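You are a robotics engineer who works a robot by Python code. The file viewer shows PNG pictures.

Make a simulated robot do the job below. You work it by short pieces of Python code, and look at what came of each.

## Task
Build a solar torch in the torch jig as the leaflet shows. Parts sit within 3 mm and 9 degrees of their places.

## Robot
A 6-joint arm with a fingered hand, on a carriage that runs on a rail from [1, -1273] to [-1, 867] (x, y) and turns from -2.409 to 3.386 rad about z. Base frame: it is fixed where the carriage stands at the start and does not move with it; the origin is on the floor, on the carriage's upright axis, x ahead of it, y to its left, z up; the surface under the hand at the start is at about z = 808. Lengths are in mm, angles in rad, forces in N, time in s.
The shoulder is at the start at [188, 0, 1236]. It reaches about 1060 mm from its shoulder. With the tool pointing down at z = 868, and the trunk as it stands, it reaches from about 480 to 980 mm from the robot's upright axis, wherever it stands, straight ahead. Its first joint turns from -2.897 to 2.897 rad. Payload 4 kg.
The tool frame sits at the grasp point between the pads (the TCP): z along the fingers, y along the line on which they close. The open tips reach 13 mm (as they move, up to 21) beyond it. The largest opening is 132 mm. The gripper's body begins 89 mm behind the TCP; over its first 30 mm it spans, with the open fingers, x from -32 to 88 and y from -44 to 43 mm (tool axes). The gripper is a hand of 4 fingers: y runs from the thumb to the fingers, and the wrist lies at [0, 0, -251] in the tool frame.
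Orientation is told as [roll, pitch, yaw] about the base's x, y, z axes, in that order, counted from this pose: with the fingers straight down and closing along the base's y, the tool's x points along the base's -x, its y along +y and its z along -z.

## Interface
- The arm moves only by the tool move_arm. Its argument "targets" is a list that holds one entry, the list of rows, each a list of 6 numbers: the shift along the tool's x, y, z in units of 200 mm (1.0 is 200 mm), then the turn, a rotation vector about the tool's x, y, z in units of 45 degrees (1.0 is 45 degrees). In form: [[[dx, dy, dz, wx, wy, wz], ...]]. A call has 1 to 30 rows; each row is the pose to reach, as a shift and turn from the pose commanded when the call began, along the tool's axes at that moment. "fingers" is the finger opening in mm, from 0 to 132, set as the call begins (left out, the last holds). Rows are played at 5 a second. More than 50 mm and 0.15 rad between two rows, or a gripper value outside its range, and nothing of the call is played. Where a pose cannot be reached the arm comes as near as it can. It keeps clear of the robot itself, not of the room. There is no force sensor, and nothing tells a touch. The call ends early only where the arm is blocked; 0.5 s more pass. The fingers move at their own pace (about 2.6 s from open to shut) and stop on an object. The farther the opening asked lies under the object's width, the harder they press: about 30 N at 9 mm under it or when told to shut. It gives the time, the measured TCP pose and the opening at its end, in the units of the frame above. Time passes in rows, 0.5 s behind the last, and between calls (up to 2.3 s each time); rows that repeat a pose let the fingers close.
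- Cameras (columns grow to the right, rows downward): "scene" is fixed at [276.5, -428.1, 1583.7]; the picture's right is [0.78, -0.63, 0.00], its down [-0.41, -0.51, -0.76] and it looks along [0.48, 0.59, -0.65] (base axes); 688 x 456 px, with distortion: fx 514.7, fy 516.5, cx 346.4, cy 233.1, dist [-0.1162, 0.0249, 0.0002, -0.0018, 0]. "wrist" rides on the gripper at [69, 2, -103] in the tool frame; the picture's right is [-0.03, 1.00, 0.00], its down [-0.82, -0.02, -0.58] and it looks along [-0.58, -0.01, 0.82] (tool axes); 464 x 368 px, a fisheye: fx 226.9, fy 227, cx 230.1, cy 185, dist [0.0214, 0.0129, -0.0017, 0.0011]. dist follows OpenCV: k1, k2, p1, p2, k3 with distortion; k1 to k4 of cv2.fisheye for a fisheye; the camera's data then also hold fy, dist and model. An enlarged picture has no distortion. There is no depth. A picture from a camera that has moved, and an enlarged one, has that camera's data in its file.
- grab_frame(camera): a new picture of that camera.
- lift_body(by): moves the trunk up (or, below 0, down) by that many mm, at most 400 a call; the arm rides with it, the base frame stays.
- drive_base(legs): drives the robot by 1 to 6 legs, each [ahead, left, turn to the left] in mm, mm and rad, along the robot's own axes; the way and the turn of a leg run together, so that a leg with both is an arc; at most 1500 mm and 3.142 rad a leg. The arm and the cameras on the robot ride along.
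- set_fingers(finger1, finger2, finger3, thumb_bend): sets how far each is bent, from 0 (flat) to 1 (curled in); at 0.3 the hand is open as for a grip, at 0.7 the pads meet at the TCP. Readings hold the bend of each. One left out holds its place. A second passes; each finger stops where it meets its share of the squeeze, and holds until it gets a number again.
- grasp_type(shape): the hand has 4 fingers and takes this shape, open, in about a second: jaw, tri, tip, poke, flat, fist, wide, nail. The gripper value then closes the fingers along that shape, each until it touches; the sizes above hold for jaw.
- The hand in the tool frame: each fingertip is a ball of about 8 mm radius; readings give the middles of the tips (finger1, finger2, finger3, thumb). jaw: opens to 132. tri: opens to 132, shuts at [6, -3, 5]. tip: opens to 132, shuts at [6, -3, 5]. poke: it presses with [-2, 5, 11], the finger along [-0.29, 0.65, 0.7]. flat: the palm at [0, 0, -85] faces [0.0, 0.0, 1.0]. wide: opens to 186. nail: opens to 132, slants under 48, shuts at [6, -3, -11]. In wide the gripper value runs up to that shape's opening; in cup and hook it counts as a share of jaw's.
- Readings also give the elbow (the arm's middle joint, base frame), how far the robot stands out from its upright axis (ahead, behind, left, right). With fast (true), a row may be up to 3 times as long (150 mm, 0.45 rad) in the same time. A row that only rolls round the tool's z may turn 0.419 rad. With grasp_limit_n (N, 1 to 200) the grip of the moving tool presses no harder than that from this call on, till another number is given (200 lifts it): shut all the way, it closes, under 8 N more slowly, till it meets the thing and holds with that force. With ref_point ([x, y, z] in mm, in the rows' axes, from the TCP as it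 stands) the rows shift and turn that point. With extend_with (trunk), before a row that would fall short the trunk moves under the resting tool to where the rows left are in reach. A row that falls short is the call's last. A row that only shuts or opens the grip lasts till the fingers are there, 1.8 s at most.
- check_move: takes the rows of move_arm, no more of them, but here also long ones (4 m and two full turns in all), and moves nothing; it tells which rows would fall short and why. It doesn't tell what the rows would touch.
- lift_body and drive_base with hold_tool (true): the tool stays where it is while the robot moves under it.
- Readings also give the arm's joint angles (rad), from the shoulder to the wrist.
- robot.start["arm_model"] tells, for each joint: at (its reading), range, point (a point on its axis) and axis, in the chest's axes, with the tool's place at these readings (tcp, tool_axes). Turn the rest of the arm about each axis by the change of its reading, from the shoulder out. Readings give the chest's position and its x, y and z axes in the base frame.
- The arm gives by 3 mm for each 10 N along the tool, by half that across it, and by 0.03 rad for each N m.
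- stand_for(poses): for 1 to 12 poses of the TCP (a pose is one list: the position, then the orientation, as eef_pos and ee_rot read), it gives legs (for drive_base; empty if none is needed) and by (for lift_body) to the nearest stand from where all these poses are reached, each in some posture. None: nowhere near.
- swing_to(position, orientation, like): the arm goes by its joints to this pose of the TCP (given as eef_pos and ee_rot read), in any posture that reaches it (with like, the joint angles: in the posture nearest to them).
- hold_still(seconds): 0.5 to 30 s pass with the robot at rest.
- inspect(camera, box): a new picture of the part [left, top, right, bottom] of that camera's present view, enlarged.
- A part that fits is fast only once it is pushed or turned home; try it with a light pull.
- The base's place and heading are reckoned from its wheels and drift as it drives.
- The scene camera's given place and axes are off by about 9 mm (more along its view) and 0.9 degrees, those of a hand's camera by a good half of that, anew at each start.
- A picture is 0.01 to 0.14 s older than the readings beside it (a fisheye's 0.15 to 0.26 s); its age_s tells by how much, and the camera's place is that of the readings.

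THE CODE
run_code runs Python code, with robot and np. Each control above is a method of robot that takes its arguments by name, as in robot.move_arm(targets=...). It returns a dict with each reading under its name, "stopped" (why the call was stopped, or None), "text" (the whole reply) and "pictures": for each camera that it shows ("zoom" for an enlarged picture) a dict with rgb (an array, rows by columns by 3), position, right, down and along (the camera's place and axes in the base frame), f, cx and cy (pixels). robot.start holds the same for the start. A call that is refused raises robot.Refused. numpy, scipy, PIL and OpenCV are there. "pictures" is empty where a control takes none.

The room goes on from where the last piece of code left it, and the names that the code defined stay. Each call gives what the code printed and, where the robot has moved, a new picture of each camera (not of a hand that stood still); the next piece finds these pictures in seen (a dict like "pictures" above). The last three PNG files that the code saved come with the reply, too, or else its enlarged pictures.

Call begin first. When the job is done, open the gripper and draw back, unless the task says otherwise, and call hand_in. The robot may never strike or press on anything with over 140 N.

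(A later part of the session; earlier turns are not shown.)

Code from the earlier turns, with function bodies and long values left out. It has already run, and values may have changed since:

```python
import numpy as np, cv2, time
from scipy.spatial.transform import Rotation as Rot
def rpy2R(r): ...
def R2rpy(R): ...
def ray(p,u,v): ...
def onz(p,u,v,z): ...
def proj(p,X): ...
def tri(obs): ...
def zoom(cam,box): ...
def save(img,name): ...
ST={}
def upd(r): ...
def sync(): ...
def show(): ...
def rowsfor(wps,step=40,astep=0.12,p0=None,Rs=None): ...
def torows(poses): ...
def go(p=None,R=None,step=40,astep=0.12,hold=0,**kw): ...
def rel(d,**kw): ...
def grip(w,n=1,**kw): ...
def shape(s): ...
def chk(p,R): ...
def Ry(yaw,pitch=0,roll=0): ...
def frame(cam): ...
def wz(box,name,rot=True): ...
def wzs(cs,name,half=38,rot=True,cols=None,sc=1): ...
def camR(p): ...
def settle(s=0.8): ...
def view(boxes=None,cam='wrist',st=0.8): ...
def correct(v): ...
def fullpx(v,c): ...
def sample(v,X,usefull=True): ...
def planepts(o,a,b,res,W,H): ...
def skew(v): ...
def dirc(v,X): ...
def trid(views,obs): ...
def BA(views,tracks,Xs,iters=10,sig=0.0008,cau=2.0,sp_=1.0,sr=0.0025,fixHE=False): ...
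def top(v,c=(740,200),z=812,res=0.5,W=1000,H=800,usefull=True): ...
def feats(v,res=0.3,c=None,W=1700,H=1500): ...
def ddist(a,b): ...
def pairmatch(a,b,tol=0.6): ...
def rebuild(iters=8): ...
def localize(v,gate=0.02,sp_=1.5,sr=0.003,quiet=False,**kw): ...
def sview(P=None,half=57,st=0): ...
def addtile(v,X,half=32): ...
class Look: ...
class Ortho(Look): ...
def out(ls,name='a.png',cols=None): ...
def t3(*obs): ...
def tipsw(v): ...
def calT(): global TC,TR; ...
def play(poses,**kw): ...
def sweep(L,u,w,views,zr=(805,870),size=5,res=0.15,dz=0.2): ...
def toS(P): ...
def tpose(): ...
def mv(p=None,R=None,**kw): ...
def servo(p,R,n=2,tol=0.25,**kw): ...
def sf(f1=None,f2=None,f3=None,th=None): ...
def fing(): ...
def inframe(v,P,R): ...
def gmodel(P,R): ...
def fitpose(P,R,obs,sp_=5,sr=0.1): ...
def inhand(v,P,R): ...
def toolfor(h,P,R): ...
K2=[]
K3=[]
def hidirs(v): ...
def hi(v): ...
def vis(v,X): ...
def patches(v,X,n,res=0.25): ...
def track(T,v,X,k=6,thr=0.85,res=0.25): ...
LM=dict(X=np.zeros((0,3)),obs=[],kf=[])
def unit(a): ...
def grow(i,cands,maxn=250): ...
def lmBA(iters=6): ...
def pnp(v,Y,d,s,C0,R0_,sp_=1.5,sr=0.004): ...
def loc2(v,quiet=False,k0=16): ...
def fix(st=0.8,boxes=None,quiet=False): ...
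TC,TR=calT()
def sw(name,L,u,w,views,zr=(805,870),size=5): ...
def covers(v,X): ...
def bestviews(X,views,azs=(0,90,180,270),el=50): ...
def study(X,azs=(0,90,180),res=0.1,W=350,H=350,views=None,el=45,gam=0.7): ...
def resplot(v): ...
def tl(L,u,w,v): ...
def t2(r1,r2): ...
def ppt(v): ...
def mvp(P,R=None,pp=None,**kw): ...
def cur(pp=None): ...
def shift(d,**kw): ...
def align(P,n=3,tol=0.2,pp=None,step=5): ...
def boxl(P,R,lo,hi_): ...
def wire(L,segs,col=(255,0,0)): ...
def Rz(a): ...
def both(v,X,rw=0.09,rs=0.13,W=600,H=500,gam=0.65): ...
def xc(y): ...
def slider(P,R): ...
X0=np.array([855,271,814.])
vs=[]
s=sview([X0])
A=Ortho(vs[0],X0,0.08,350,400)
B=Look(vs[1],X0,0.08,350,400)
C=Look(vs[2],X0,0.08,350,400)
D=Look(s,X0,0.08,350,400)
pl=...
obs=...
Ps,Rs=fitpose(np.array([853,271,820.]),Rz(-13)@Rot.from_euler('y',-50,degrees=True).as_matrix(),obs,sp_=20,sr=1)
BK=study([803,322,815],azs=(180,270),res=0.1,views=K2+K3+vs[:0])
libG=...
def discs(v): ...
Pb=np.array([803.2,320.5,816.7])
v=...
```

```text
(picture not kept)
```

```python
libH=r'''
def fmask(v):
    m=np.ones((368,464),np.uint8); w=dict(v); w['C']=TC; w['Rc']=TR
    for (x,y,z),sg in zip(v['r']['fingertips'],(1,1,-1,-1)):
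        a=y*sg; ch=[(np.array([x,y,z]),11.5),(np.array([x,sg*(0.62*a+22.5),z-19]),13),(np.array([x,sg*(0.45*a+38),-44]),14),(np.array([x,sg*35,-85]),16)]
        for (p,r),(q,s) in zip(ch,ch[1:]):
            for t in np.linspace(0,1,12):
                c=(p+(q-p)*t-TC)@TR; u,k=fullpx(w,c); cv2.circle(m,(int(u),int(k)),int(235*np.arcsin(min(0.99,(r+(s-r)*t)/np.linalg.norm(c)))),0,-1)
    m[335:]=0; return m>0
_hi=hi
def hi(v):
    if 'hi' in v: return v['hi']
    _hi(v)
    if v['cam']=='wrist' and v['r']['opening']<=120: v['hm']&=fmask(v)
    return v['hi']
def anchor(v,excl=None):
    """make v a keyframe whose templates are cut at the predicted places"""
    K=LM['kf']; hi(v); K.append(v); i=len(K)-1; X=LM['X']; ok=vis(v,X)
    if excl is not None: ok&=np.linalg.norm(X-excl[0],axis=1)>excl[1]
    for a in np.where(ok)[0]: LM['obs'][a][i]=v.get('lobs',{}).get(a,dirc(v,X[a]))
    return ok.sum()
'''
exec(libH); open('lib.py','a').write(libH)
Pb=np.array([803.15,320.3,817.45]); grip(10,4); v=align(Pb+[0,0,12],step=8); print(anchor(v)); im=v['full']['rgb'].copy(); im[~v['hm']]//=2; save(im,'a.png')
for w in (1,5,8,11,14):
    grip(24,3); grip(w,5); v=align(Pb+[0,0,9],n=1); d0=discs(v); c0=cur(); cp0=ST['cp'].copy(); o=[]
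    for h in (6,4.5,3,1.5,0,-1.5):
        go(cp0+[0,0,Pb[2]+h-c0[2]],step=2); v=fix(quiet=True); e=cur()[2]-Pb[2]; o.append((h,round(e,2)))
        if e-h>0.8: break
    print(w,[(a,float(b)) for a,b in o],d0[:,:2].ravel(),discs(v)[:,:2].ravel(),v['ninl']); go(cp0,step=3); fix(quiet=True)
shift([0,0,30],step=10)
```

```text
align n 11 err [ 0.08 -0.55  0.21] rpy [  0.25   0.2  -89.92]
161
align n 58 err [ 0.53  0.53 -0.6 ] rpy [  0.26   0.2  -89.92]
1 [(6, 6.73), (4.5, 6.6)] [ 21.15 -11.75 -17.25 -16.25] [ 21.45 -11.75 -17.15 -16.35] 52
align n 56 err [0.8  0.18 0.33] rpy [  0.25   0.2  -89.92]
5 [(6, 6.22), (4.5, 5.3), (3, 4.39)] [ 26.65 -12.05 -21.15 -16.35] [ 26.75 -12.05 -21.05 -16.45] 43
align n 58 err [-0.17  0.47 -0.33] rpy [  0.26   0.21 -89.92]
8 [(6, 6.72), (4.5, 4.73), (3, 3.65), (1.5, 2.5)] [ 27.65 -12.15 -22.85 -16.65] [ 29.05 -12.35 -22.65 -16.45] 43
align n 61 err [-0.36  0.52  0.23] rpy [  0.26   0.2  -89.91]
11 [(6, 6.91)] [ 29.55 -12.25 -24.05 -16.85] [ 29.55 -12.25 -23.95 -16.85] 52
align n 56 err [ 0.21 -0.33 -0.08] rpy [  0.26   0.2  -89.92]
14 [(6, 5.4), (4.5, 4.41), (3, 2.99), (1.5, 1.02), (0, 0.15), (-1.5, -1.21)] [ 30.55 -12.45 -25.25 -16.75] [ 31.25 -12.35 -25.55 -16.75] 36
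at 478 s; pictures: scene, wrist, a.png
```

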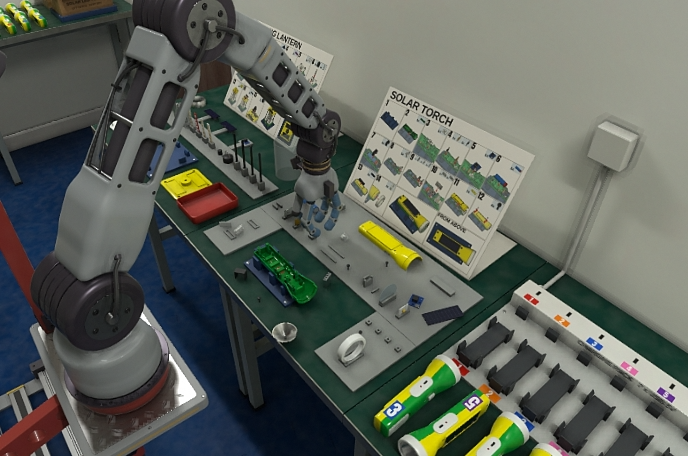

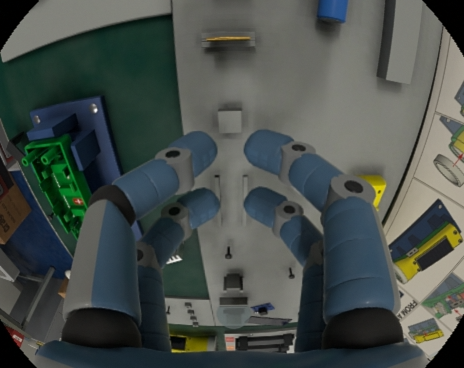

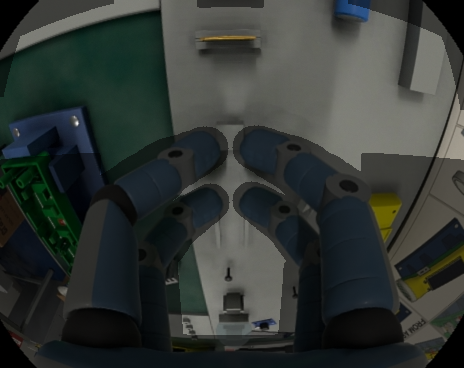

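```python
mvp([740,260,900],Ry(-45)); Pt=np.array([xc(227.15),227.15,0]); mvp(Pt+[0,0,885],Ry(0),fingers=4); grip(4,4); sf(None,0.0,0.0,None); settle(1.5); fing(); fix()
v=align(Pt+[0,0,868],step=6); anchor(v); c0=cur(); cp0=ST['cp'].copy()
for h in (862,858,855,852,849,846,843,840,838):
    go(cp0+[0,0,h-c0[2]],step=2); v=fix(quiet=True); e=cur()-Pt; print(h,e,v['ninl'],discs(v)[:,:2].ravel())
    if e[2]-h>1.3: break
L1,L2=both(v,Pt+[0,-5,852],rw=0.12); out([L1,L2]); go(cp0,step=3); shift([0,0,20])
```

```text
tips [[18.3, 10.1, 4.9], [-17.9, 54.9, 9.5], [-18.1, -54.0, 8.3], [18.2, -9.5, 4.9]] bend [0.69, 0.41, 0.41, 0.69] open 4.8
loc 121/463 med 0.00088 sd 0.03 tool [688.61 227.91 889.96] [-0.07  0.07 -0.21] -cmd [-0.94 -0.09  0.11]
align n 108 err [ 0.05 -0.17  0.74] rpy [-0.05  0.06 -0.21]
862 [ -0.08  -0.17 861.98] 264 [ 26.35 -11.85 -21.65 -15.55]
858 [ -0.68   0.46 857.86] 234 [ 26.35 -11.85 -21.45 -15.65]
855 [ -0.66   0.47 854.34] 207 [ 26.35 -11.95 -21.75 -15.55]
852 [ -0.6    0.47 851.98] 194 [ 26.35 -11.85 -21.55 -15.65]
849 [ -0.39   0.49 848.5 ] 179 [ 26.35 -11.85 -21.75 -15.55]
846 [ -0.3    0.51 846.17] 154 [ 26.35 -11.85 -21.65 -15.65]
843 [ -0.38   0.5  842.77] 146 [ 26.45 -11.95 -21.65 -15.65]
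840 [ -0.1    0.27 840.44] 133 [ 26.45 -12.05 -21.55 -14.95]
838 [ -0.01   0.28 838.15] 121 [ 26.35 -12.15 -21.35 -15.55]
at 510 s; pictures: scene, wrist, a.png
```

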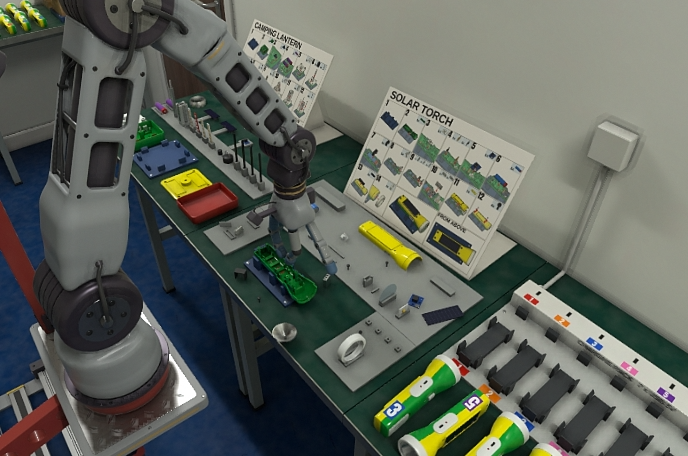

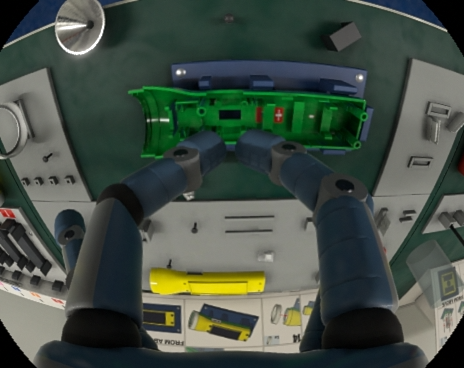

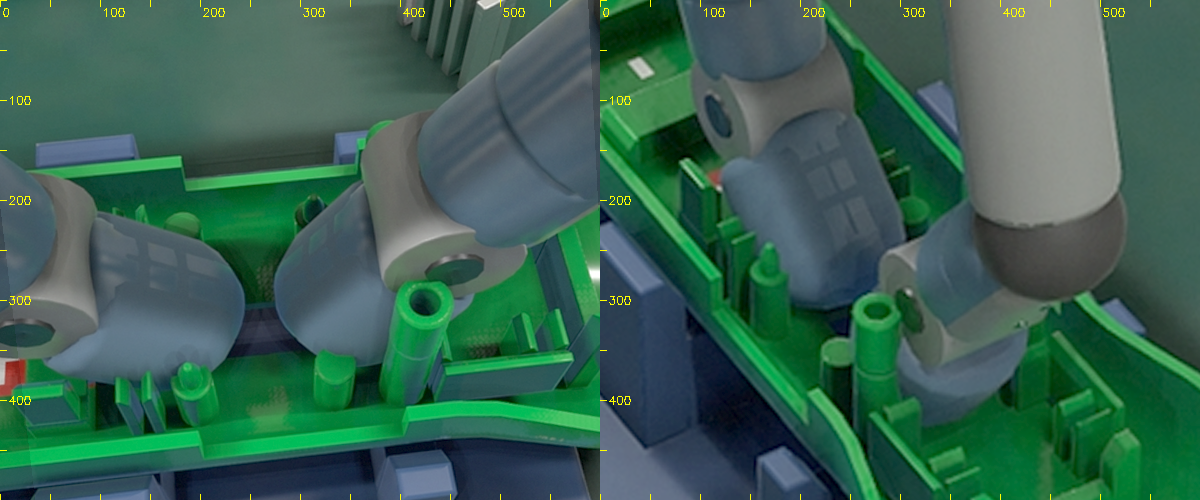

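```python
PP2=np.array([-18.,0,5])
def waitf(n=8):
    for i in range(n):
        a=np.array(ST['r']['bend']); settle(1.0)
        if np.abs(np.array(ST['r']['bend'])-a).max()<0.015: break
shift([0,0,20]); sf(0.0,0.65,0.65,0.0); waitf(); fing()
G=Ps+Rs@[0,0,-3.0]; print(G)
mvp(G+[0,0,70],Ry(-13.65),pp=PP2); v=fix(); anchor(v,(Ps,20)); v=align(G+[0,0,30],pp=PP2,n=1,step=10); anchor(v,(Ps,20)); v=align(G+[0,0,13],pp=PP2,tol=0.35); anchor(v,(Ps,20))
L1,L2=both(v,G+[0,0,3]); out([wire(L1,slider(Ps,Rs)).ball(tipsw(v),6,(255,255,0)),wire(L2,slider(Ps,Rs)).ball(tipsw(v),6,(255,255,0))])
```

```text
tips [[18.7, 102.0, -12.0], [-17.2, 38.6, 13.9], [-17.6, -16.0, 5.1], [18.3, -100.4, -11.3]] bend [0.01, 0.49, 0.65, 0.22] open 187.4
[854.34 271.03 819.03]
loc 113/348 med 0.00053 sd 0.04 tool [835.3  274.75 892.5 ] [ -0.12   0.12 -13.53] -cmd [-2.39 -0.68 -1.  ]
align n 114 err [-0.91 -0.33  0.89] rpy [ -0.11   0.12 -13.53]
align n 118 err [ 0.32 -0.07 -0.15] rpy [ -0.11   0.11 -13.53]
at 525 s; pictures: scene, wrist, a.png
```

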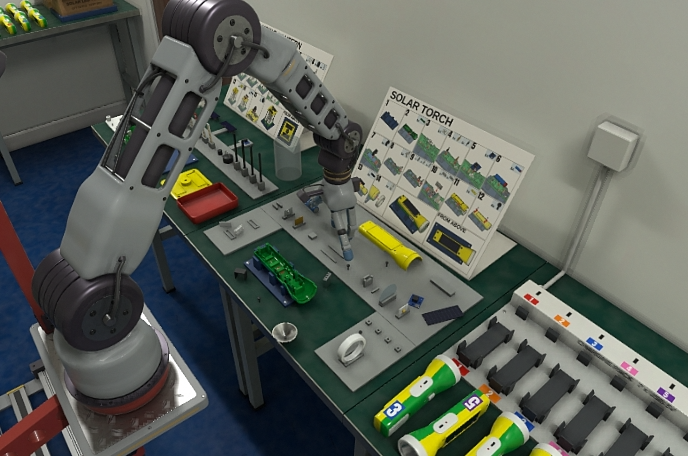

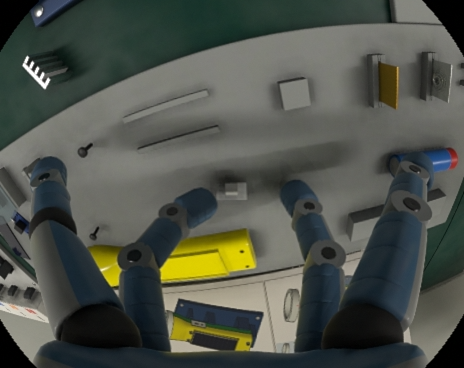

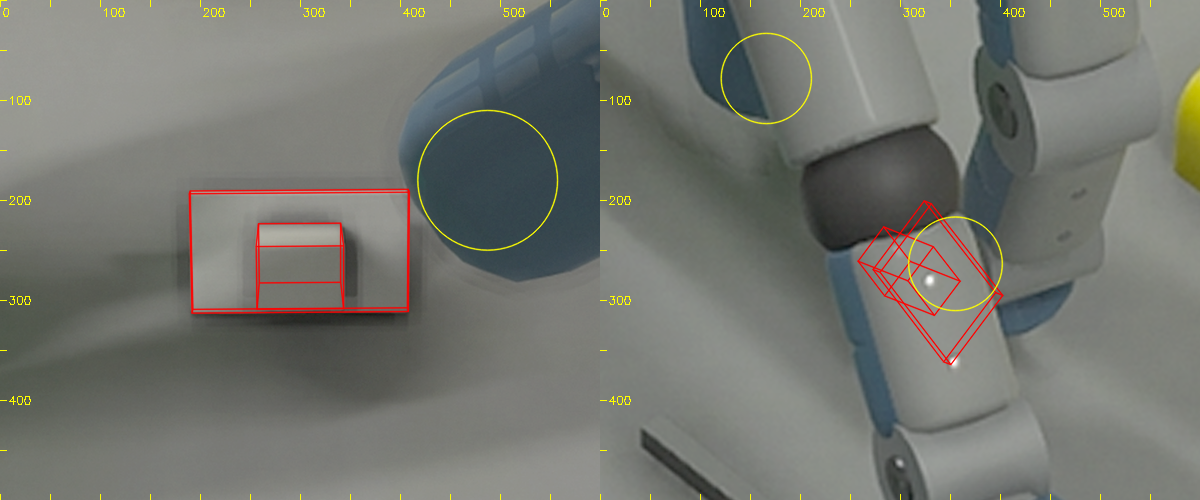

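```python
shift([0,0,25],step=10); sf(None,0.65,0.65,None); waitf(); fing(); sf(None,0.66,0.66,None); waitf(); fing()
```

```text
tips [[18.7, 102.0, -12.0], [-17.9, 16.6, 6.4], [-17.6, -16.0, 5.1], [18.3, -100.4, -11.3]] bend [0.01, 0.65, 0.65, 0.26] open 187.3
tips [[18.7, 102.0, -12.0], [-17.9, 14.9, 4.6], [-18.1, -14.4, 5.2], [18.3, -100.4, -11.3]] bend [0.01, 0.66, 0.66, 0.26] open 187.3
at 532 s; pictures: scene, wrist
```

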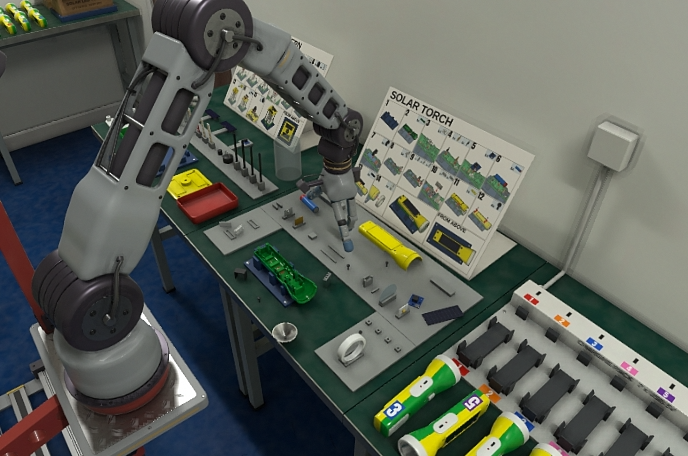

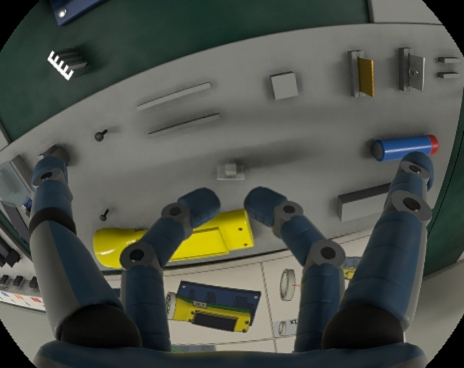

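```python
v=align(G+[0,0,10],pp=PP2,n=1); v=align(G,pp=PP2,tol=0.4,step=3); ls=[]
addtile(v,G,32); ls.append(wire(Look(v,G,0.08,350,350),slider(Ps,Rs)))
for b in (0.68,0.69,0.73):
    sf(None,b,b,None); settle(1.0); v=fix(quiet=True); fing(); addtile(v,G,32); ls.append(wire(Look(v,G,0.08,350,350),slider(Ps,Rs)))
print(cur(PP2)-G); out(ls)
```

```text
align n 118 err [0.46 0.33 0.29] rpy [ -0.11   0.11 -13.54]
align n 93 err [-0.29 -0.12 -0.07] rpy [ -0.11   0.13 -13.54]
tips [[18.7, 102.0, -12.0], [-17.4, 10.9, 5.8], [-18.2, -12.1, 5.7], [18.3, -100.4, -11.3]] bend [0.01, 0.68, 0.67, 0.27] open 187.3
tips [[18.7, 102.0, -12.0], [-17.4, 10.9, 5.8], [-18.6, -12.5, 7.1], [18.3, -100.4, -11.3]] bend [0.01, 0.68, 0.67, 0.27] open 187.3
tips [[18.7, 102.0, -12.0], [-17.4, 10.9, 5.8], [-17.9, -11.4, 5.5], [18.3, -100.4, -11.3]] bend [0.01, 0.68, 0.67, 0.27] open 187.3
[-0.26 -0.07  0.49]
at 545 s; pictures: scene, wrist, a.png
```

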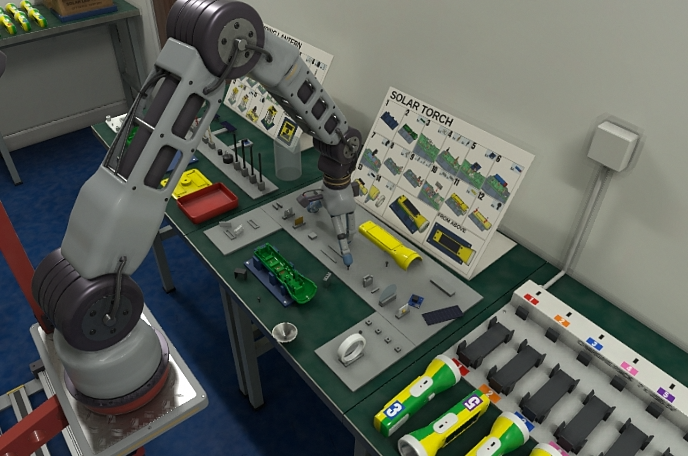

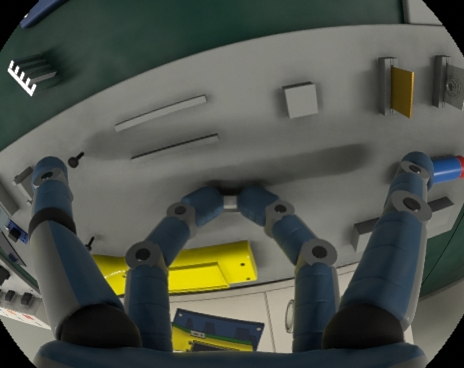

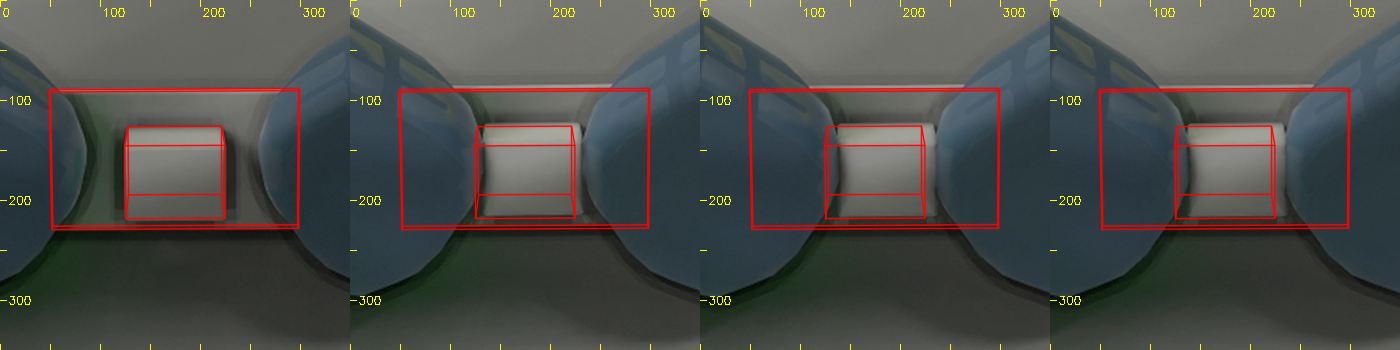

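```python
hs=inhand(v,Ps+Rs@[0,-0.8,0],Rs); ls=[]
shift([0,0,3],step=1); sf(None,0.73,0.73,None); settle(1); fing()
for d in (0,20):
    shift([0,0,d],step=4); v=fix(quiet=True); P,R=v['tp']+v['tR']@hs[0],v['tR']@hs[1]; addtile(v,P,32); ls.append(wire(Look(v,P,0.08,350,350),slider(P,R))); fing()
s=sview([P]); ls.append(wire(Look(s,P,0.1,350,350),slider(P,R))); out(ls)
```

```text
tips [[18.7, 102.0, -12.0], [-17.4, 10.9, 5.8], [-18.8, -12.0, 6.6], [18.3, -100.4, -11.3]] bend [0.01, 0.68, 0.67, 0.27] open 187.3
tips [[18.7, 102.0, -12.0], [-17.4, 10.9, 5.8], [-18.8, -12.0, 6.6], [18.3, -100.4, -11.3]] bend [0.01, 0.68, 0.67, 0.27] open 187.3
tips [[18.7, 102.0, -12.0], [-17.4, 10.9, 5.8], [-18.8, -12.0, 6.6], [18.3, -100.4, -11.3]] bend [0.01, 0.68, 0.67, 0.27] open 187.3
at 551 s; pictures: scene, wrist, a.png
```

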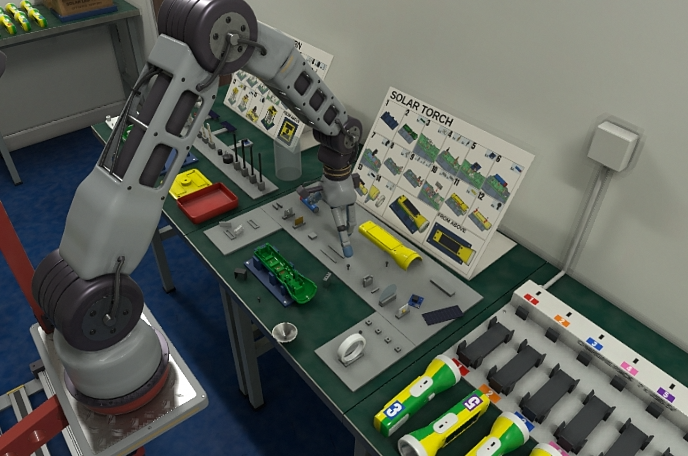

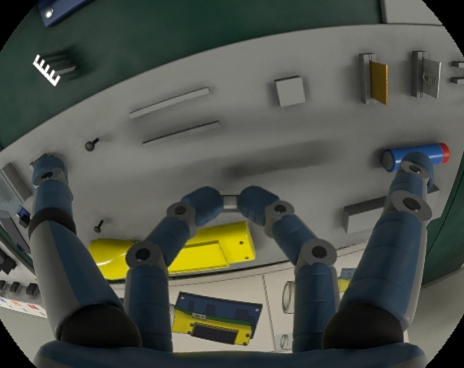

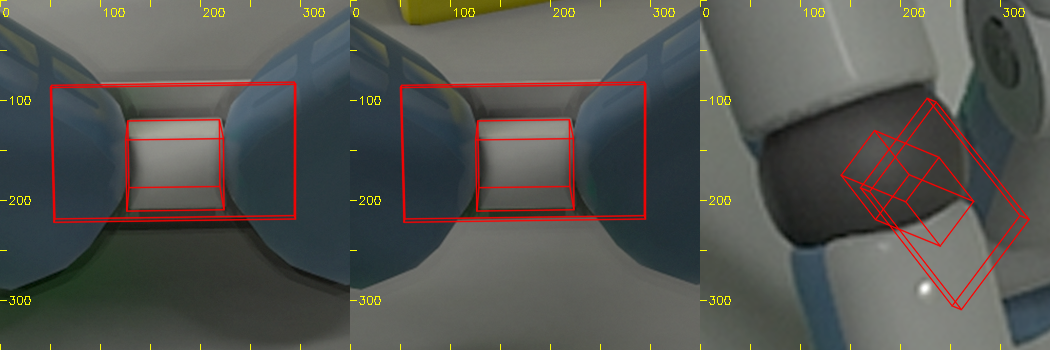

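```python
shift([0,0,40],step=10); Pn=np.array([728,268,818.2]); p,R=toolfor(hs,Pn+[0,0,60],Rz(0)); print(np.degrees(R2rpy(R))); print(chk(p,R))
mvp(Pn+[10,0,70],Ry(0),pp=PP2,step=20)
a,A_=tpose(); pp=hs[0]; rv=Rot.from_matrix(R@A_.T).as_rotvec(); c=a+A_@pp
for k in range(1,6): mvp(c,Rot.from_rotvec(rv*k/5).as_matrix()@A_,pp=pp,step=20,astep=0.1)
mvp(Pn+[0,0,25],R,pp=pp,step=10); v=fix(); v=align(Pn+[0,0,6],pp=pp,n=1); show()
P,R=v['tp']+v['tR']@hs[0],v['tR']@hs[1]; L1,L2=both(v,P+[0,0,-6],rw=0.08,rs=0.1,W=450,H=400); out([wire(L1,slider(P,R)),wire(L2,slider(P,R))])
```

```text
[ 0.46 50.07  0.5 ]
every row is in reach
fingertips at the last pose, as now bent (base frame): [[717.0, 371.0, 914.0], [727.0, 281.0, 874.0], [726.0, 258.0, 874.0], [717.0, 169.0, 912.0]]
loc 82/383 med 0.00101 sd 0.04 tool [719.71 268.95 858.99] [ 0.38 49.87  0.27] -cmd [-3.45 -0.18  0.78]
align n 64 err [ 0.01 -0.12  0.05] rpy [ 0.41 49.81  0.3 ]
t 562.3 pos [722.8, 270.3, 837.3] rot [0.005, 0.871, 0.004] open 187.3 cmd [723.91 268.78 837.9 ] [0.008, 0.868, 0.008] j [-0.113, 0.899, 0.0, 1.581, 0.087, 1.531, -1.504]
at 562 s; pictures: scene, wrist, a.png
```

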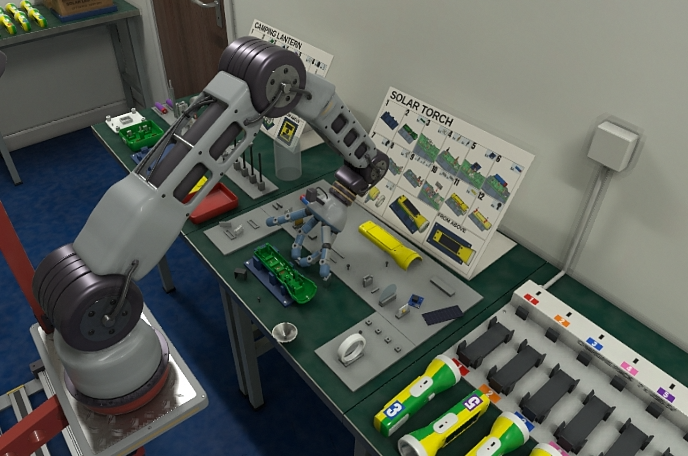

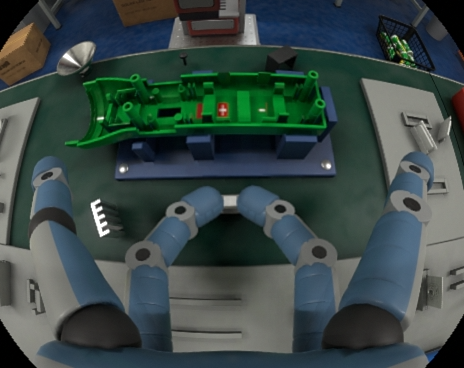

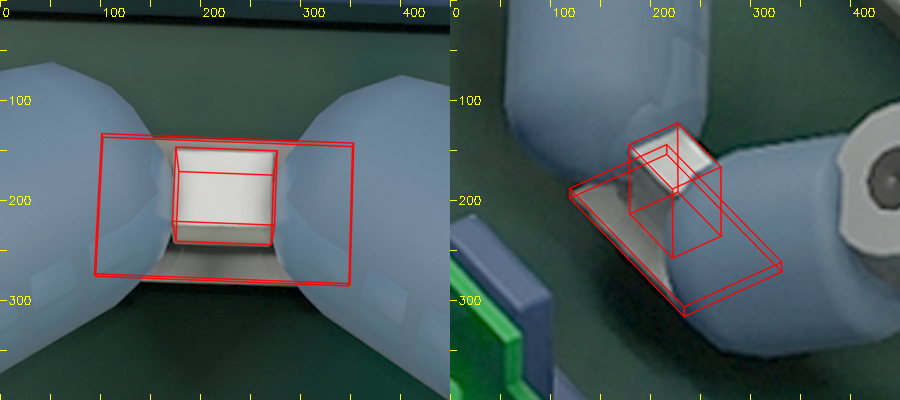

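```python
v=align(Pn+[0,0,-0.2],pp=pp,n=1,step=2); sf(None,0.66,0.66,None); settle(0.8); fing(); shift([0,0,15],step=3); shift([0,0,55],step=10)
mvp(Pn+[0,0,75],Ry(0),step=20,astep=0.1); shape('jaw'); mv([Pn[0]+60,Pn[1],880],Ry(0)); va=fix(); addtile(va,Pn,32); s=sview([Pn])
A=Ortho(va,Pn+[0,0,-9.45],0.07,450,400); D=Look(s,Pn+[0,0,-6],0.08,450,400); out([wire(A,slider(Pn,Rz(0))),wire(D,slider(Pn,Rz(0)))])
```

```text
align n 50 err [ 0.12 -0.07  0.9 ] rpy [ 0.24 49.68  0.25]
tips [[18.7, 102.0, -12.0], [-17.9, 13.0, 5.9], [-17.4, -11.5, 6.3], [18.3, -100.4, -11.3]] bend [0.0, 0.66, 0.67, 0.27] open 187.2
loc 122/388 med 0.00071 sd 0.03 tool [789.47 268.36 877.97] [0.12 0.33 0.12] -cmd [-1.91  0.   -0.33]
at 574 s; pictures: scene, wrist, a.png
```

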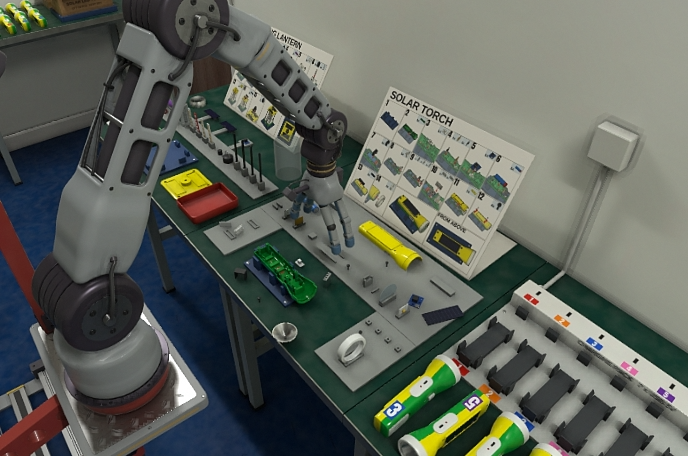

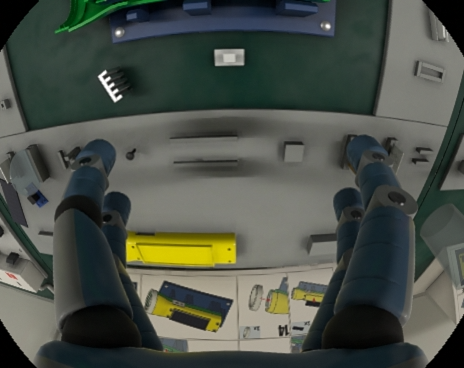

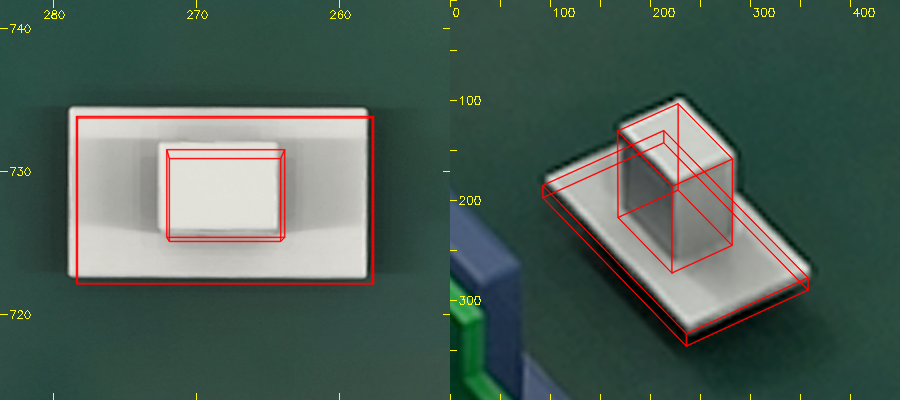

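```python
libI=r'''
def pinchmode(w,rear=0.0):
    if ST['r']['shape']!='jaw': shape('jaw')
    grip(w,4); waitf(); sf(None,rear,rear,None); waitf(); fing()
def waitf(n=8):
    for i in range(n):
        a=np.array(ST['r']['bend'])[:3]; settle(1.0)
        if np.abs(np.array(ST['r']['bend'])[:3]-a).max()<0.015: break
def pb(b): sf(b,None,None,b); settle(1.0); fing()
def b4(w): return 0.7-w/335.
def held(v,h): return v['tp']+v['tR']@h[0],v['tR']@h[1]
def approach(G,R,hs=(60,28,12),pp=None,excl=25,tol=0.35,d=(0,0,1)):
    G=np.array(G,float); d=np.array(d,float); mvp(G+d*hs[0],R,pp=pp,step=25); v=fix(quiet=True); anchor(v,(G,excl))
    for h in hs[1:]:
        v=align(G+d*h,pp=pp,n=1 if h!=hs[-1] else 2,tol=tol,step=10); anchor(v,(G,excl))
    return v
'''
exec(libI); open('lib.py','a').write(libI)
Ps=np.array([728.55,268.48,818.35]); Rs=Rz(0); pinchmode(14); G=Ps+[0,0,-2.4]
v=approach(G,Ry(0)); v=align(G,tol=0.35,step=3); addtile(v,G,32); ls=[wire(Look(v,G,0.08,350,350),slider(Ps,Rs))]
pb(0.73); pb(0.73); v=fix(); addtile(v,G,32); ls.append(wire(Look(v,G,0.08,350,350),slider(Ps,Rs))); hs=inhand(v,Ps,Rs)
shift([0,0,3],step=1); pb(0.73); shift([0,0,22],step=4); v=fix(); P,R=held(v,hs); L1,L2=both(v,P+[0,0,-5],0.08,0.08,350,350); out(ls+[wire(L1,slider(P,R)),wire(L2,slider(P,R))])
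```

```text
tips [[17.5, 15.5, 4.1], [-18.0, 102.8, -13.1], [-18.8, -90.3, -2.4], [17.7, -15.5, 5.2]] bend [0.66, 0.01, 0.13, 0.66] open 14.7
align n 171 err [-0.77 -0.19  0.09] rpy [ 0.14 -0.21  0.11]
align n 147 err [ 0.38  0.42 -0.1 ] rpy [ 0.13 -0.2   0.1 ]
align n 125 err [0.49 0.28 0.61] rpy [ 0.13 -0.19  0.1 ]
tips [[18.3, 10.8, 4.4], [-18.0, 102.8, -13.1], [-18.6, -92.8, -4.0], [17.5, -2.4, 2.0]] bend [0.69, 0.0, 0.11, 0.74] open 0.0
tips [[17.4, 10.8, 4.1], [-18.0, 102.8, -13.1], [-17.9, -102.6, -11.9], [17.6, -2.4, 1.5]] bend [0.69, 0.0, 0.01, 0.73] open 0.0
loc 132/259 med 0.00070 sd 0.01 tool [747.   269.   822.72] [ 0.19 -0.1   0.06] -cmd [-0.98 -0.26  1.32]
tips [[18.3, 9.9, 4.8], [-18.0, 102.8, -13.1], [-18.8, -103.6, -13.5], [18.1, -0.2, 1.6]] bend [0.69, 0.0, 0.0, 0.74] open 0.0
loc 255/333 med 0.00039 sd 0.01 tool [747.11 268.94 846.35] [ 0.14 -0.22  0.11] -cmd [-0.88 -0.32 -0.05]
at 610 s; pictures: scene, wrist, a.png
```

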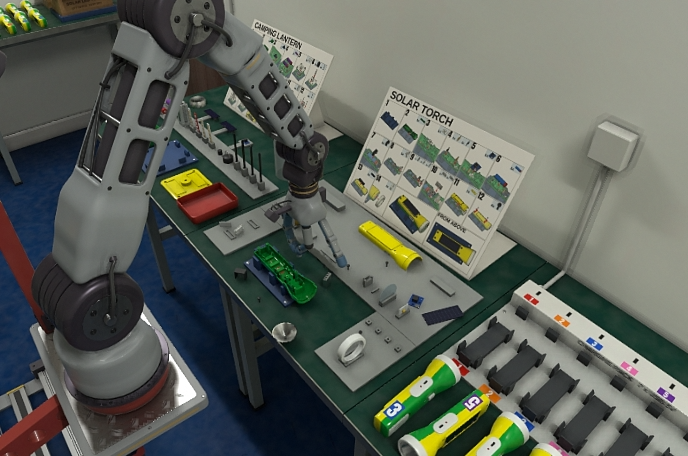

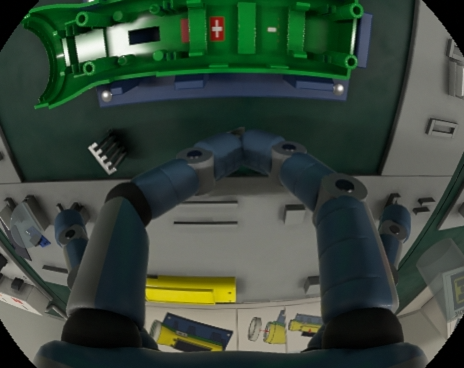

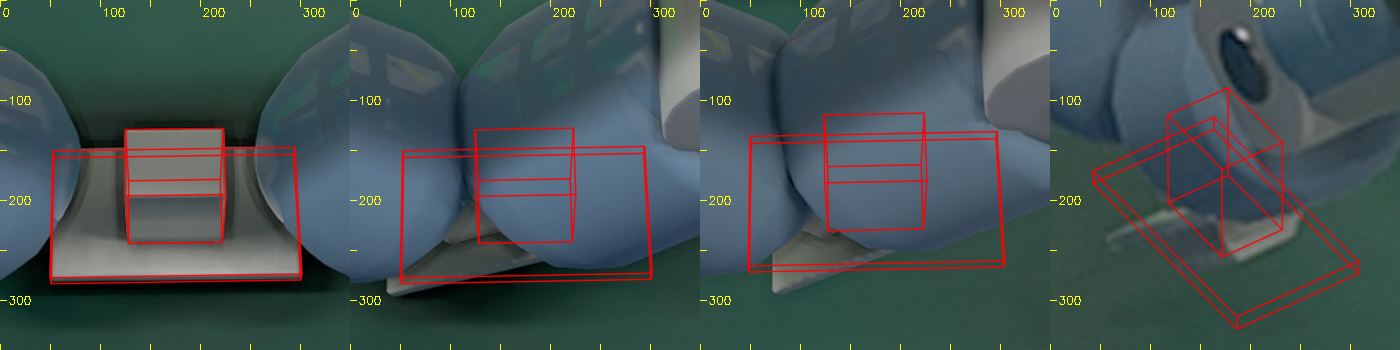

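```python
L1,L2=both(v,P+[0,3,-6],0.1,0.12,600,500,gam=0.5); out([L1.ball(tipsw(v),8,(255,255,0)),L2.ball(tipsw(v),8,(255,255,0))])
```

```text
at 610 s; pictures: a.png
```

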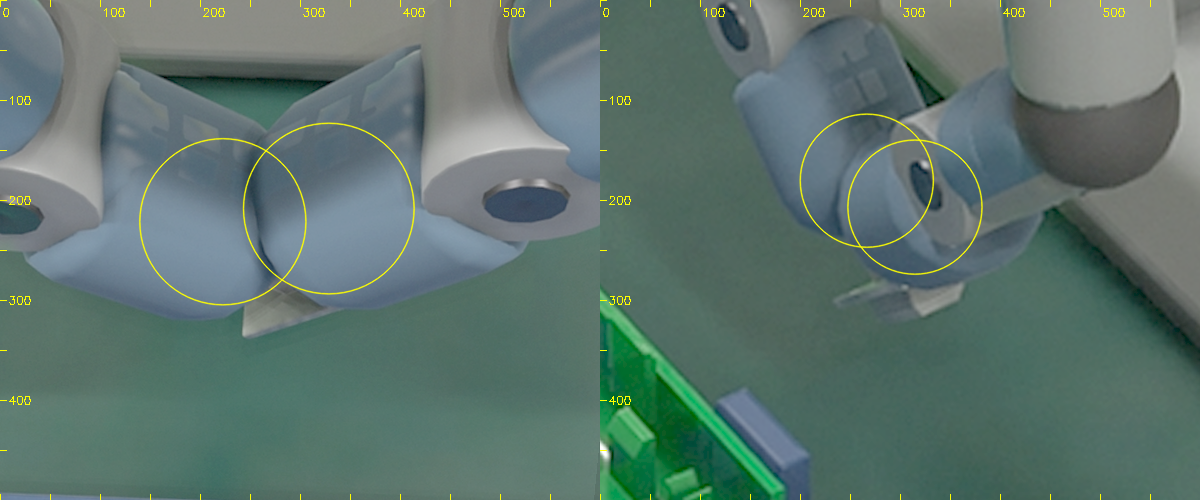

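```python
c,e=t3((L1,243,335),(L2,233,302)); print(c,e,ppt(v),c-ppt(v))
print([L2.on(u,w,725.6,0) for u,w in ((322,316),(300,322),(361,294))],[L2.on(u,w,731.4,0) for u,w in ((361,294),)])
```

```text
[722.99 277.18 825.95] [0.12 0.12] [729.13 268.92 841.28] [ -6.14   8.26 -15.32]
[array([725.6 , 261.93, 833.9 ]), array([725.6 , 266.68, 829.3 ]), array([725.6 , 253.66, 843.74])] [array([731.4 , 262.22, 834.3 ])]
at 610 s; pictures: none, as the robot has not moved
```

```python
shift([0,0,804.0-825.95],step=3); ls=[]; v=fix(); c=cur()
for f1,th in ((None,0.715),(None,0.70),(None,0.68),(0.66,0.66)):
    sf(f1,None,None,th); settle(1); fing(); v=fix(quiet=True); L1,L2=both(v,c+[0,3,-8],0.12,0.12,350,330,gam=0.55); ls+=[L1,L2]
out(ls[0::2]+ls[1::2],cols=4)
```

```text
loc 139/247 med 0.00066 sd 0.01 tool [747.03 268.85 824.55] [ 0.13 -0.19  0.1 ] -cmd [-0.96 -0.42  0.1 ]
tips [[18.4, 10.1, 5.2], [-18.0, 102.8, -13.1], [-18.8, -103.6, -13.5], [17.5, -5.9, 4.2]] bend [0.69, 0.0, 0.0, 0.71] open 1.4
tips [[17.3, 11.3, 5.9], [-18.0, 102.8, -13.1], [-18.8, -103.6, -13.5], [18.3, -4.7, 3.4]] bend [0.68, 0.0, 0.0, 0.71] open 1.5
tips [[18.1, 10.9, 4.7], [-18.0, 102.8, -13.1], [-18.8, -103.6, -13.5], [17.9, -9.6, 2.7]] bend [0.68, 0.0, 0.0, 0.68] open 5.1
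tips [[18.5, 15.4, 4.9], [-18.0, 102.8, -13.1], [-18.8, -103.6, -13.5], [18.4, -12.4, 2.7]] bend [0.66, 0.0, 0.0, 0.66] open 11.5
at 624 s; pictures: scene, wrist, a.png
```

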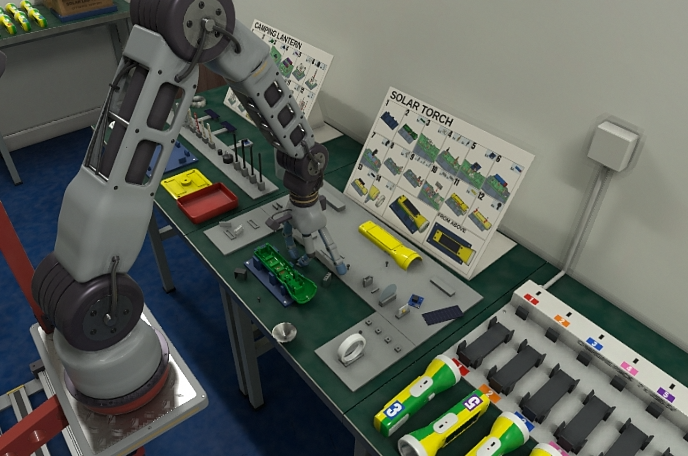

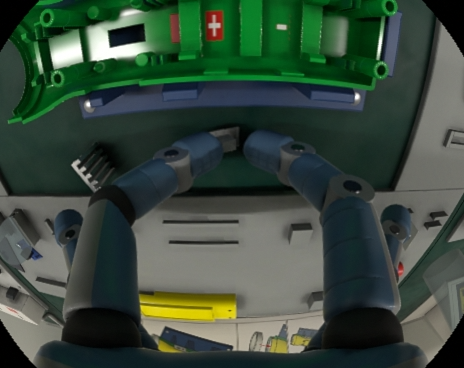

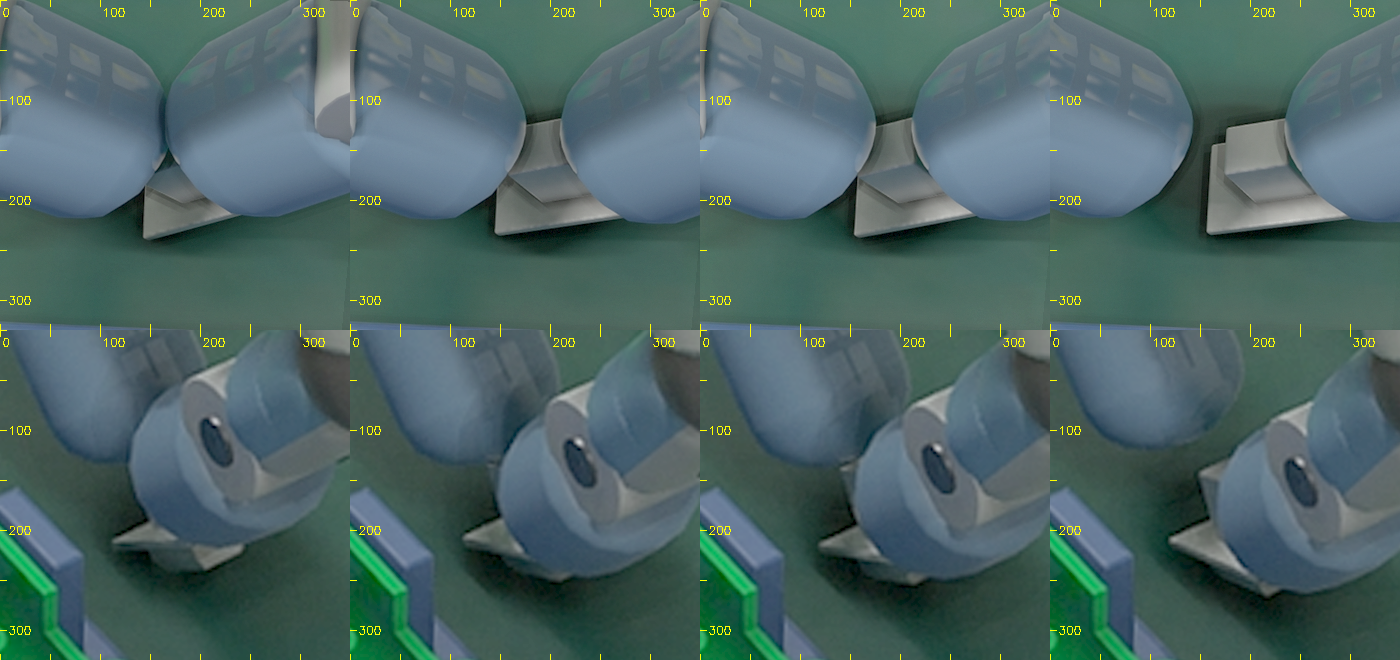

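```python
settle(1.5); fing(); shift([0,0,12],step=3); shift([0,0,40],step=10); shape('jaw'); X0=np.array([728.5,270,811.])
mv([790,268,880],Ry(0)); va=fix(); addtile(va,X0,32); mv([715,268,880],Ry(0)); vb=fix(); addtile(vb,X0,32); s=sview([X0])
A=Ortho(va,X0,0.07,450,400); B=Look(vb,X0,0.07,450,400); D=Look(s,X0,0.08,450,400); out([A,B,D])
```

```text
tips [[18.5, 15.4, 4.9], [-18.0, 102.8, -13.1], [-18.8, -103.6, -13.5], [18.4, -12.4, 2.7]] bend [0.66, 0.0, 0.0, 0.66] open 11.5
loc 141/390 med 0.00056 sd 0.02 tool [789.46 268.07 879.27] [-0.22  0.01 -0.38] -cmd [-1.5  -0.35 -0.63]
loc 193/551 med 0.00076 sd 0.02 tool [715.49 267.65 880.22] [0.08 0.21 0.1 ] -cmd [-1.   -0.7  -0.41]
at 632 s; pictures: scene, wrist, a.png
```

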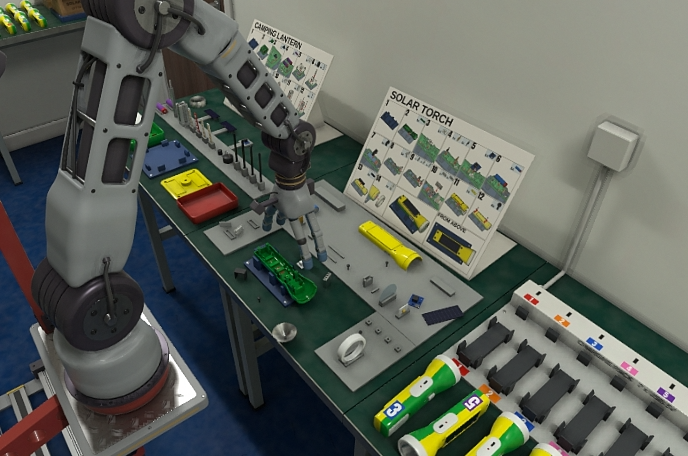

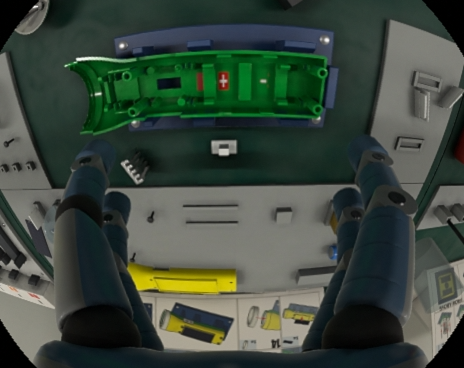

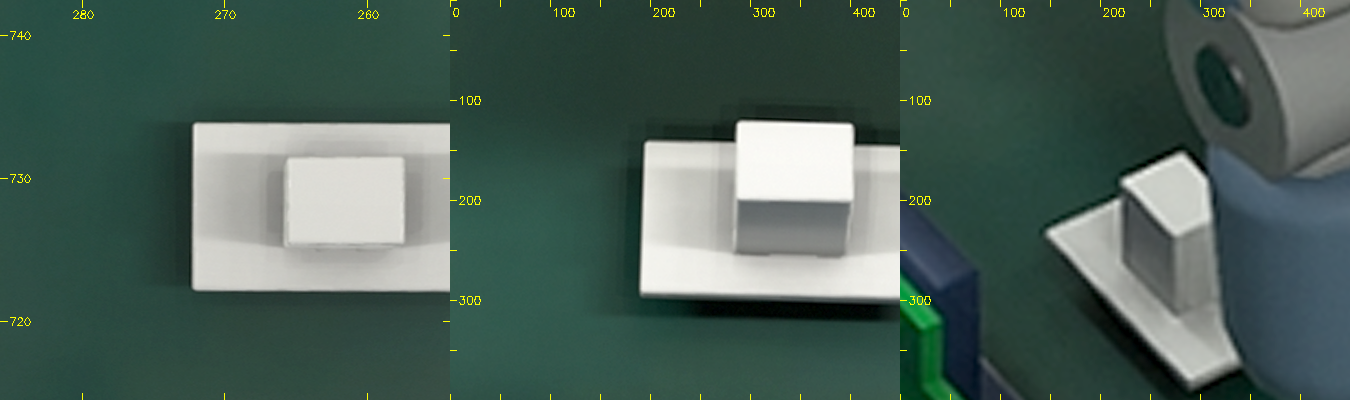

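```python
libJ=r'''
PP2=np.array([-18.,0,5])
def rb(b,wait=1.5): sf(None,b,b,None); settle(wait); fing()
def rearmode(w,front=0.0):
    shape('jaw'); grip(w,6); waitf(); sf(front,None,None,front); waitf(); settle(1.0); sf(front,None,None,front); waitf(); fing()
def ap2(G,R,**kw): return approach(G,R,pp=PP2,**kw)
def al2(G,**kw): return align(G,pp=PP2,**kw)
def wl(v,X,res=0.08,W=350,H=350,gam=0.65): addtile(v,X,max(32,min(70,res*max(W,H)/np.linalg.norm(np.array(X)-v['C'])*227*0.5))); return Look(v,X,res,W,H,gam=gam)
'''
exec(libJ); open('lib.py','a').write(libJ)
Ps=A.on(344.5,200,818.35); print(Ps, A.on(193,124,808.9),A.on(193,290,808.9)); Rs=Rz(0)
rearmode(14); G=Ps+[0,0,-2.7]
v=ap2(G,Ry(0)); v=al2(G,tol=0.35,step=3); ls=[wire(wl(v,G),slider(Ps,Rs))]
rb(0.72,2.5); v=fix(); ls.append(wire(wl(v,G),slider(Ps,Rs))); hs=inhand(v,Ps,Rs); out(ls)
```

```text
[728.08 261.95 818.35] [733.96 272.23 808.9 ] [722.2  272.23 808.9 ]
tips [[17.9, 90.0, -1.9], [-18.7, 14.9, 5.2], [-17.9, -14.3, 4.3], [17.8, -105.4, -14.0]] bend [0.14, 0.66, 0.66, 0.14] open 180.3
align n 153 err [-0.46 -0.36 -0.27] rpy [-0.22 -0.18  0.11]
align n 61 err [ 0.4   0.36 -0.5 ] rpy [-0.18 -0.22  0.13]
align n 37 err [ 0.08 -0.45  0.59] rpy [-0.16 -0.23  0.07]
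tips [[18.0, 103.2, -12.4], [-17.1, 10.4, 5.4], [-18.5, -9.0, 4.2], [18.0, -104.4, -15.3]] bend [0.01, 0.68, 0.7, 0.16] open 193.6
loc 47/229 med 0.00061 sd 0.02 tool [710.13 261.58 821.29] [-0.13 -0.22  0.12] -cmd [-1.15 -0.7   0.59]
at 666 s; pictures: scene, wrist, a.png
```

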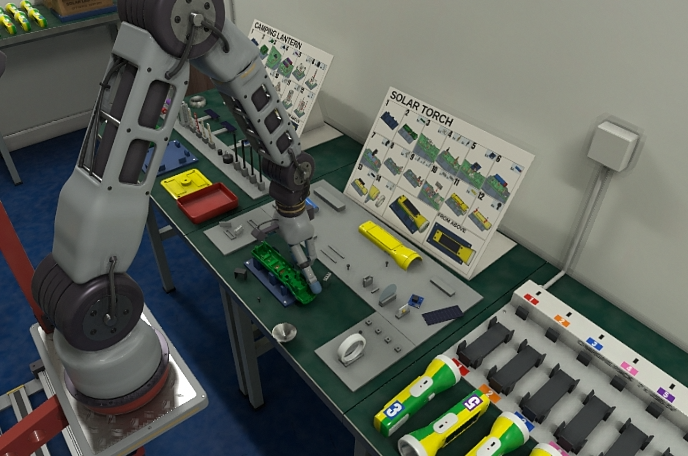

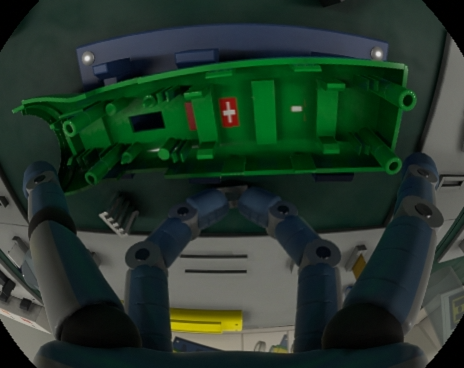

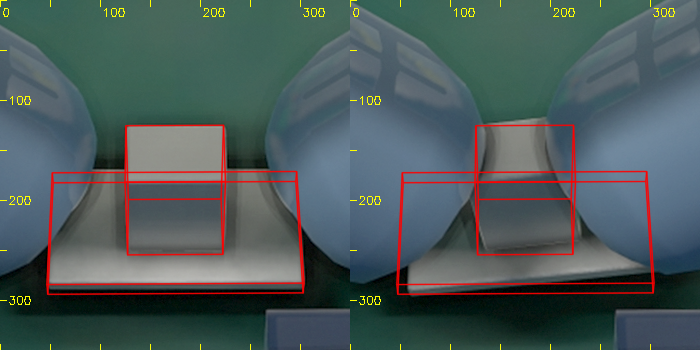

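```python
rb(0.68,2); rb(0.655,2); shift([0,0,12],step=3); shift([0,0,45],step=10); v=fix()
GP=np.array([669.0,209.8,857.4]); GR=Rz(-0.33)
def gm2(): return [GP+GR@np.array(q,float) for q in ([-10.93,0,0],[10.93,0,0],[-10.93,109.65,0],[10.93,109.65,0],[-0.15,53.9,-26.1],[3.9,25.7,-26.5],[-3.9,9,-26.5],[26.0,-52,-11.8],[20.3,2.25,-11.9],[20.3,26.7,-11.9])]
s=sview([[669,200,840],[669,280,840],[728,262,812]])
out([Ortho(v,[669,240,845],0.13,1400,480).dots(gm2()),wire(wl(v,Ps,W=500),slider(Ps,Rs)),Look(s,[669,240,840],0.2,900,350).dots(gm2())],cols=1)
```

```text
tips [[18.0, 103.2, -12.4], [-18.0, 11.7, 5.0], [-17.6, -11.5, 4.1], [18.0, -104.4, -15.3]] bend [0.01, 0.68, 0.68, 0.16] open 193.6
tips [[18.0, 103.2, -12.4], [-17.4, 16.2, 4.7], [-17.9, -15.5, 4.5], [18.4, -105.3, -14.3]] bend [0.01, 0.65, 0.65, 0.15] open 192.7
loc 152/545 med 0.00037 sd 0.02 tool [709.94 261.44 877.54] [-0.2  -0.19  0.09] -cmd [-1.33 -0.84 -0.16]
at 675 s; pictures: scene, wrist, a.png
```

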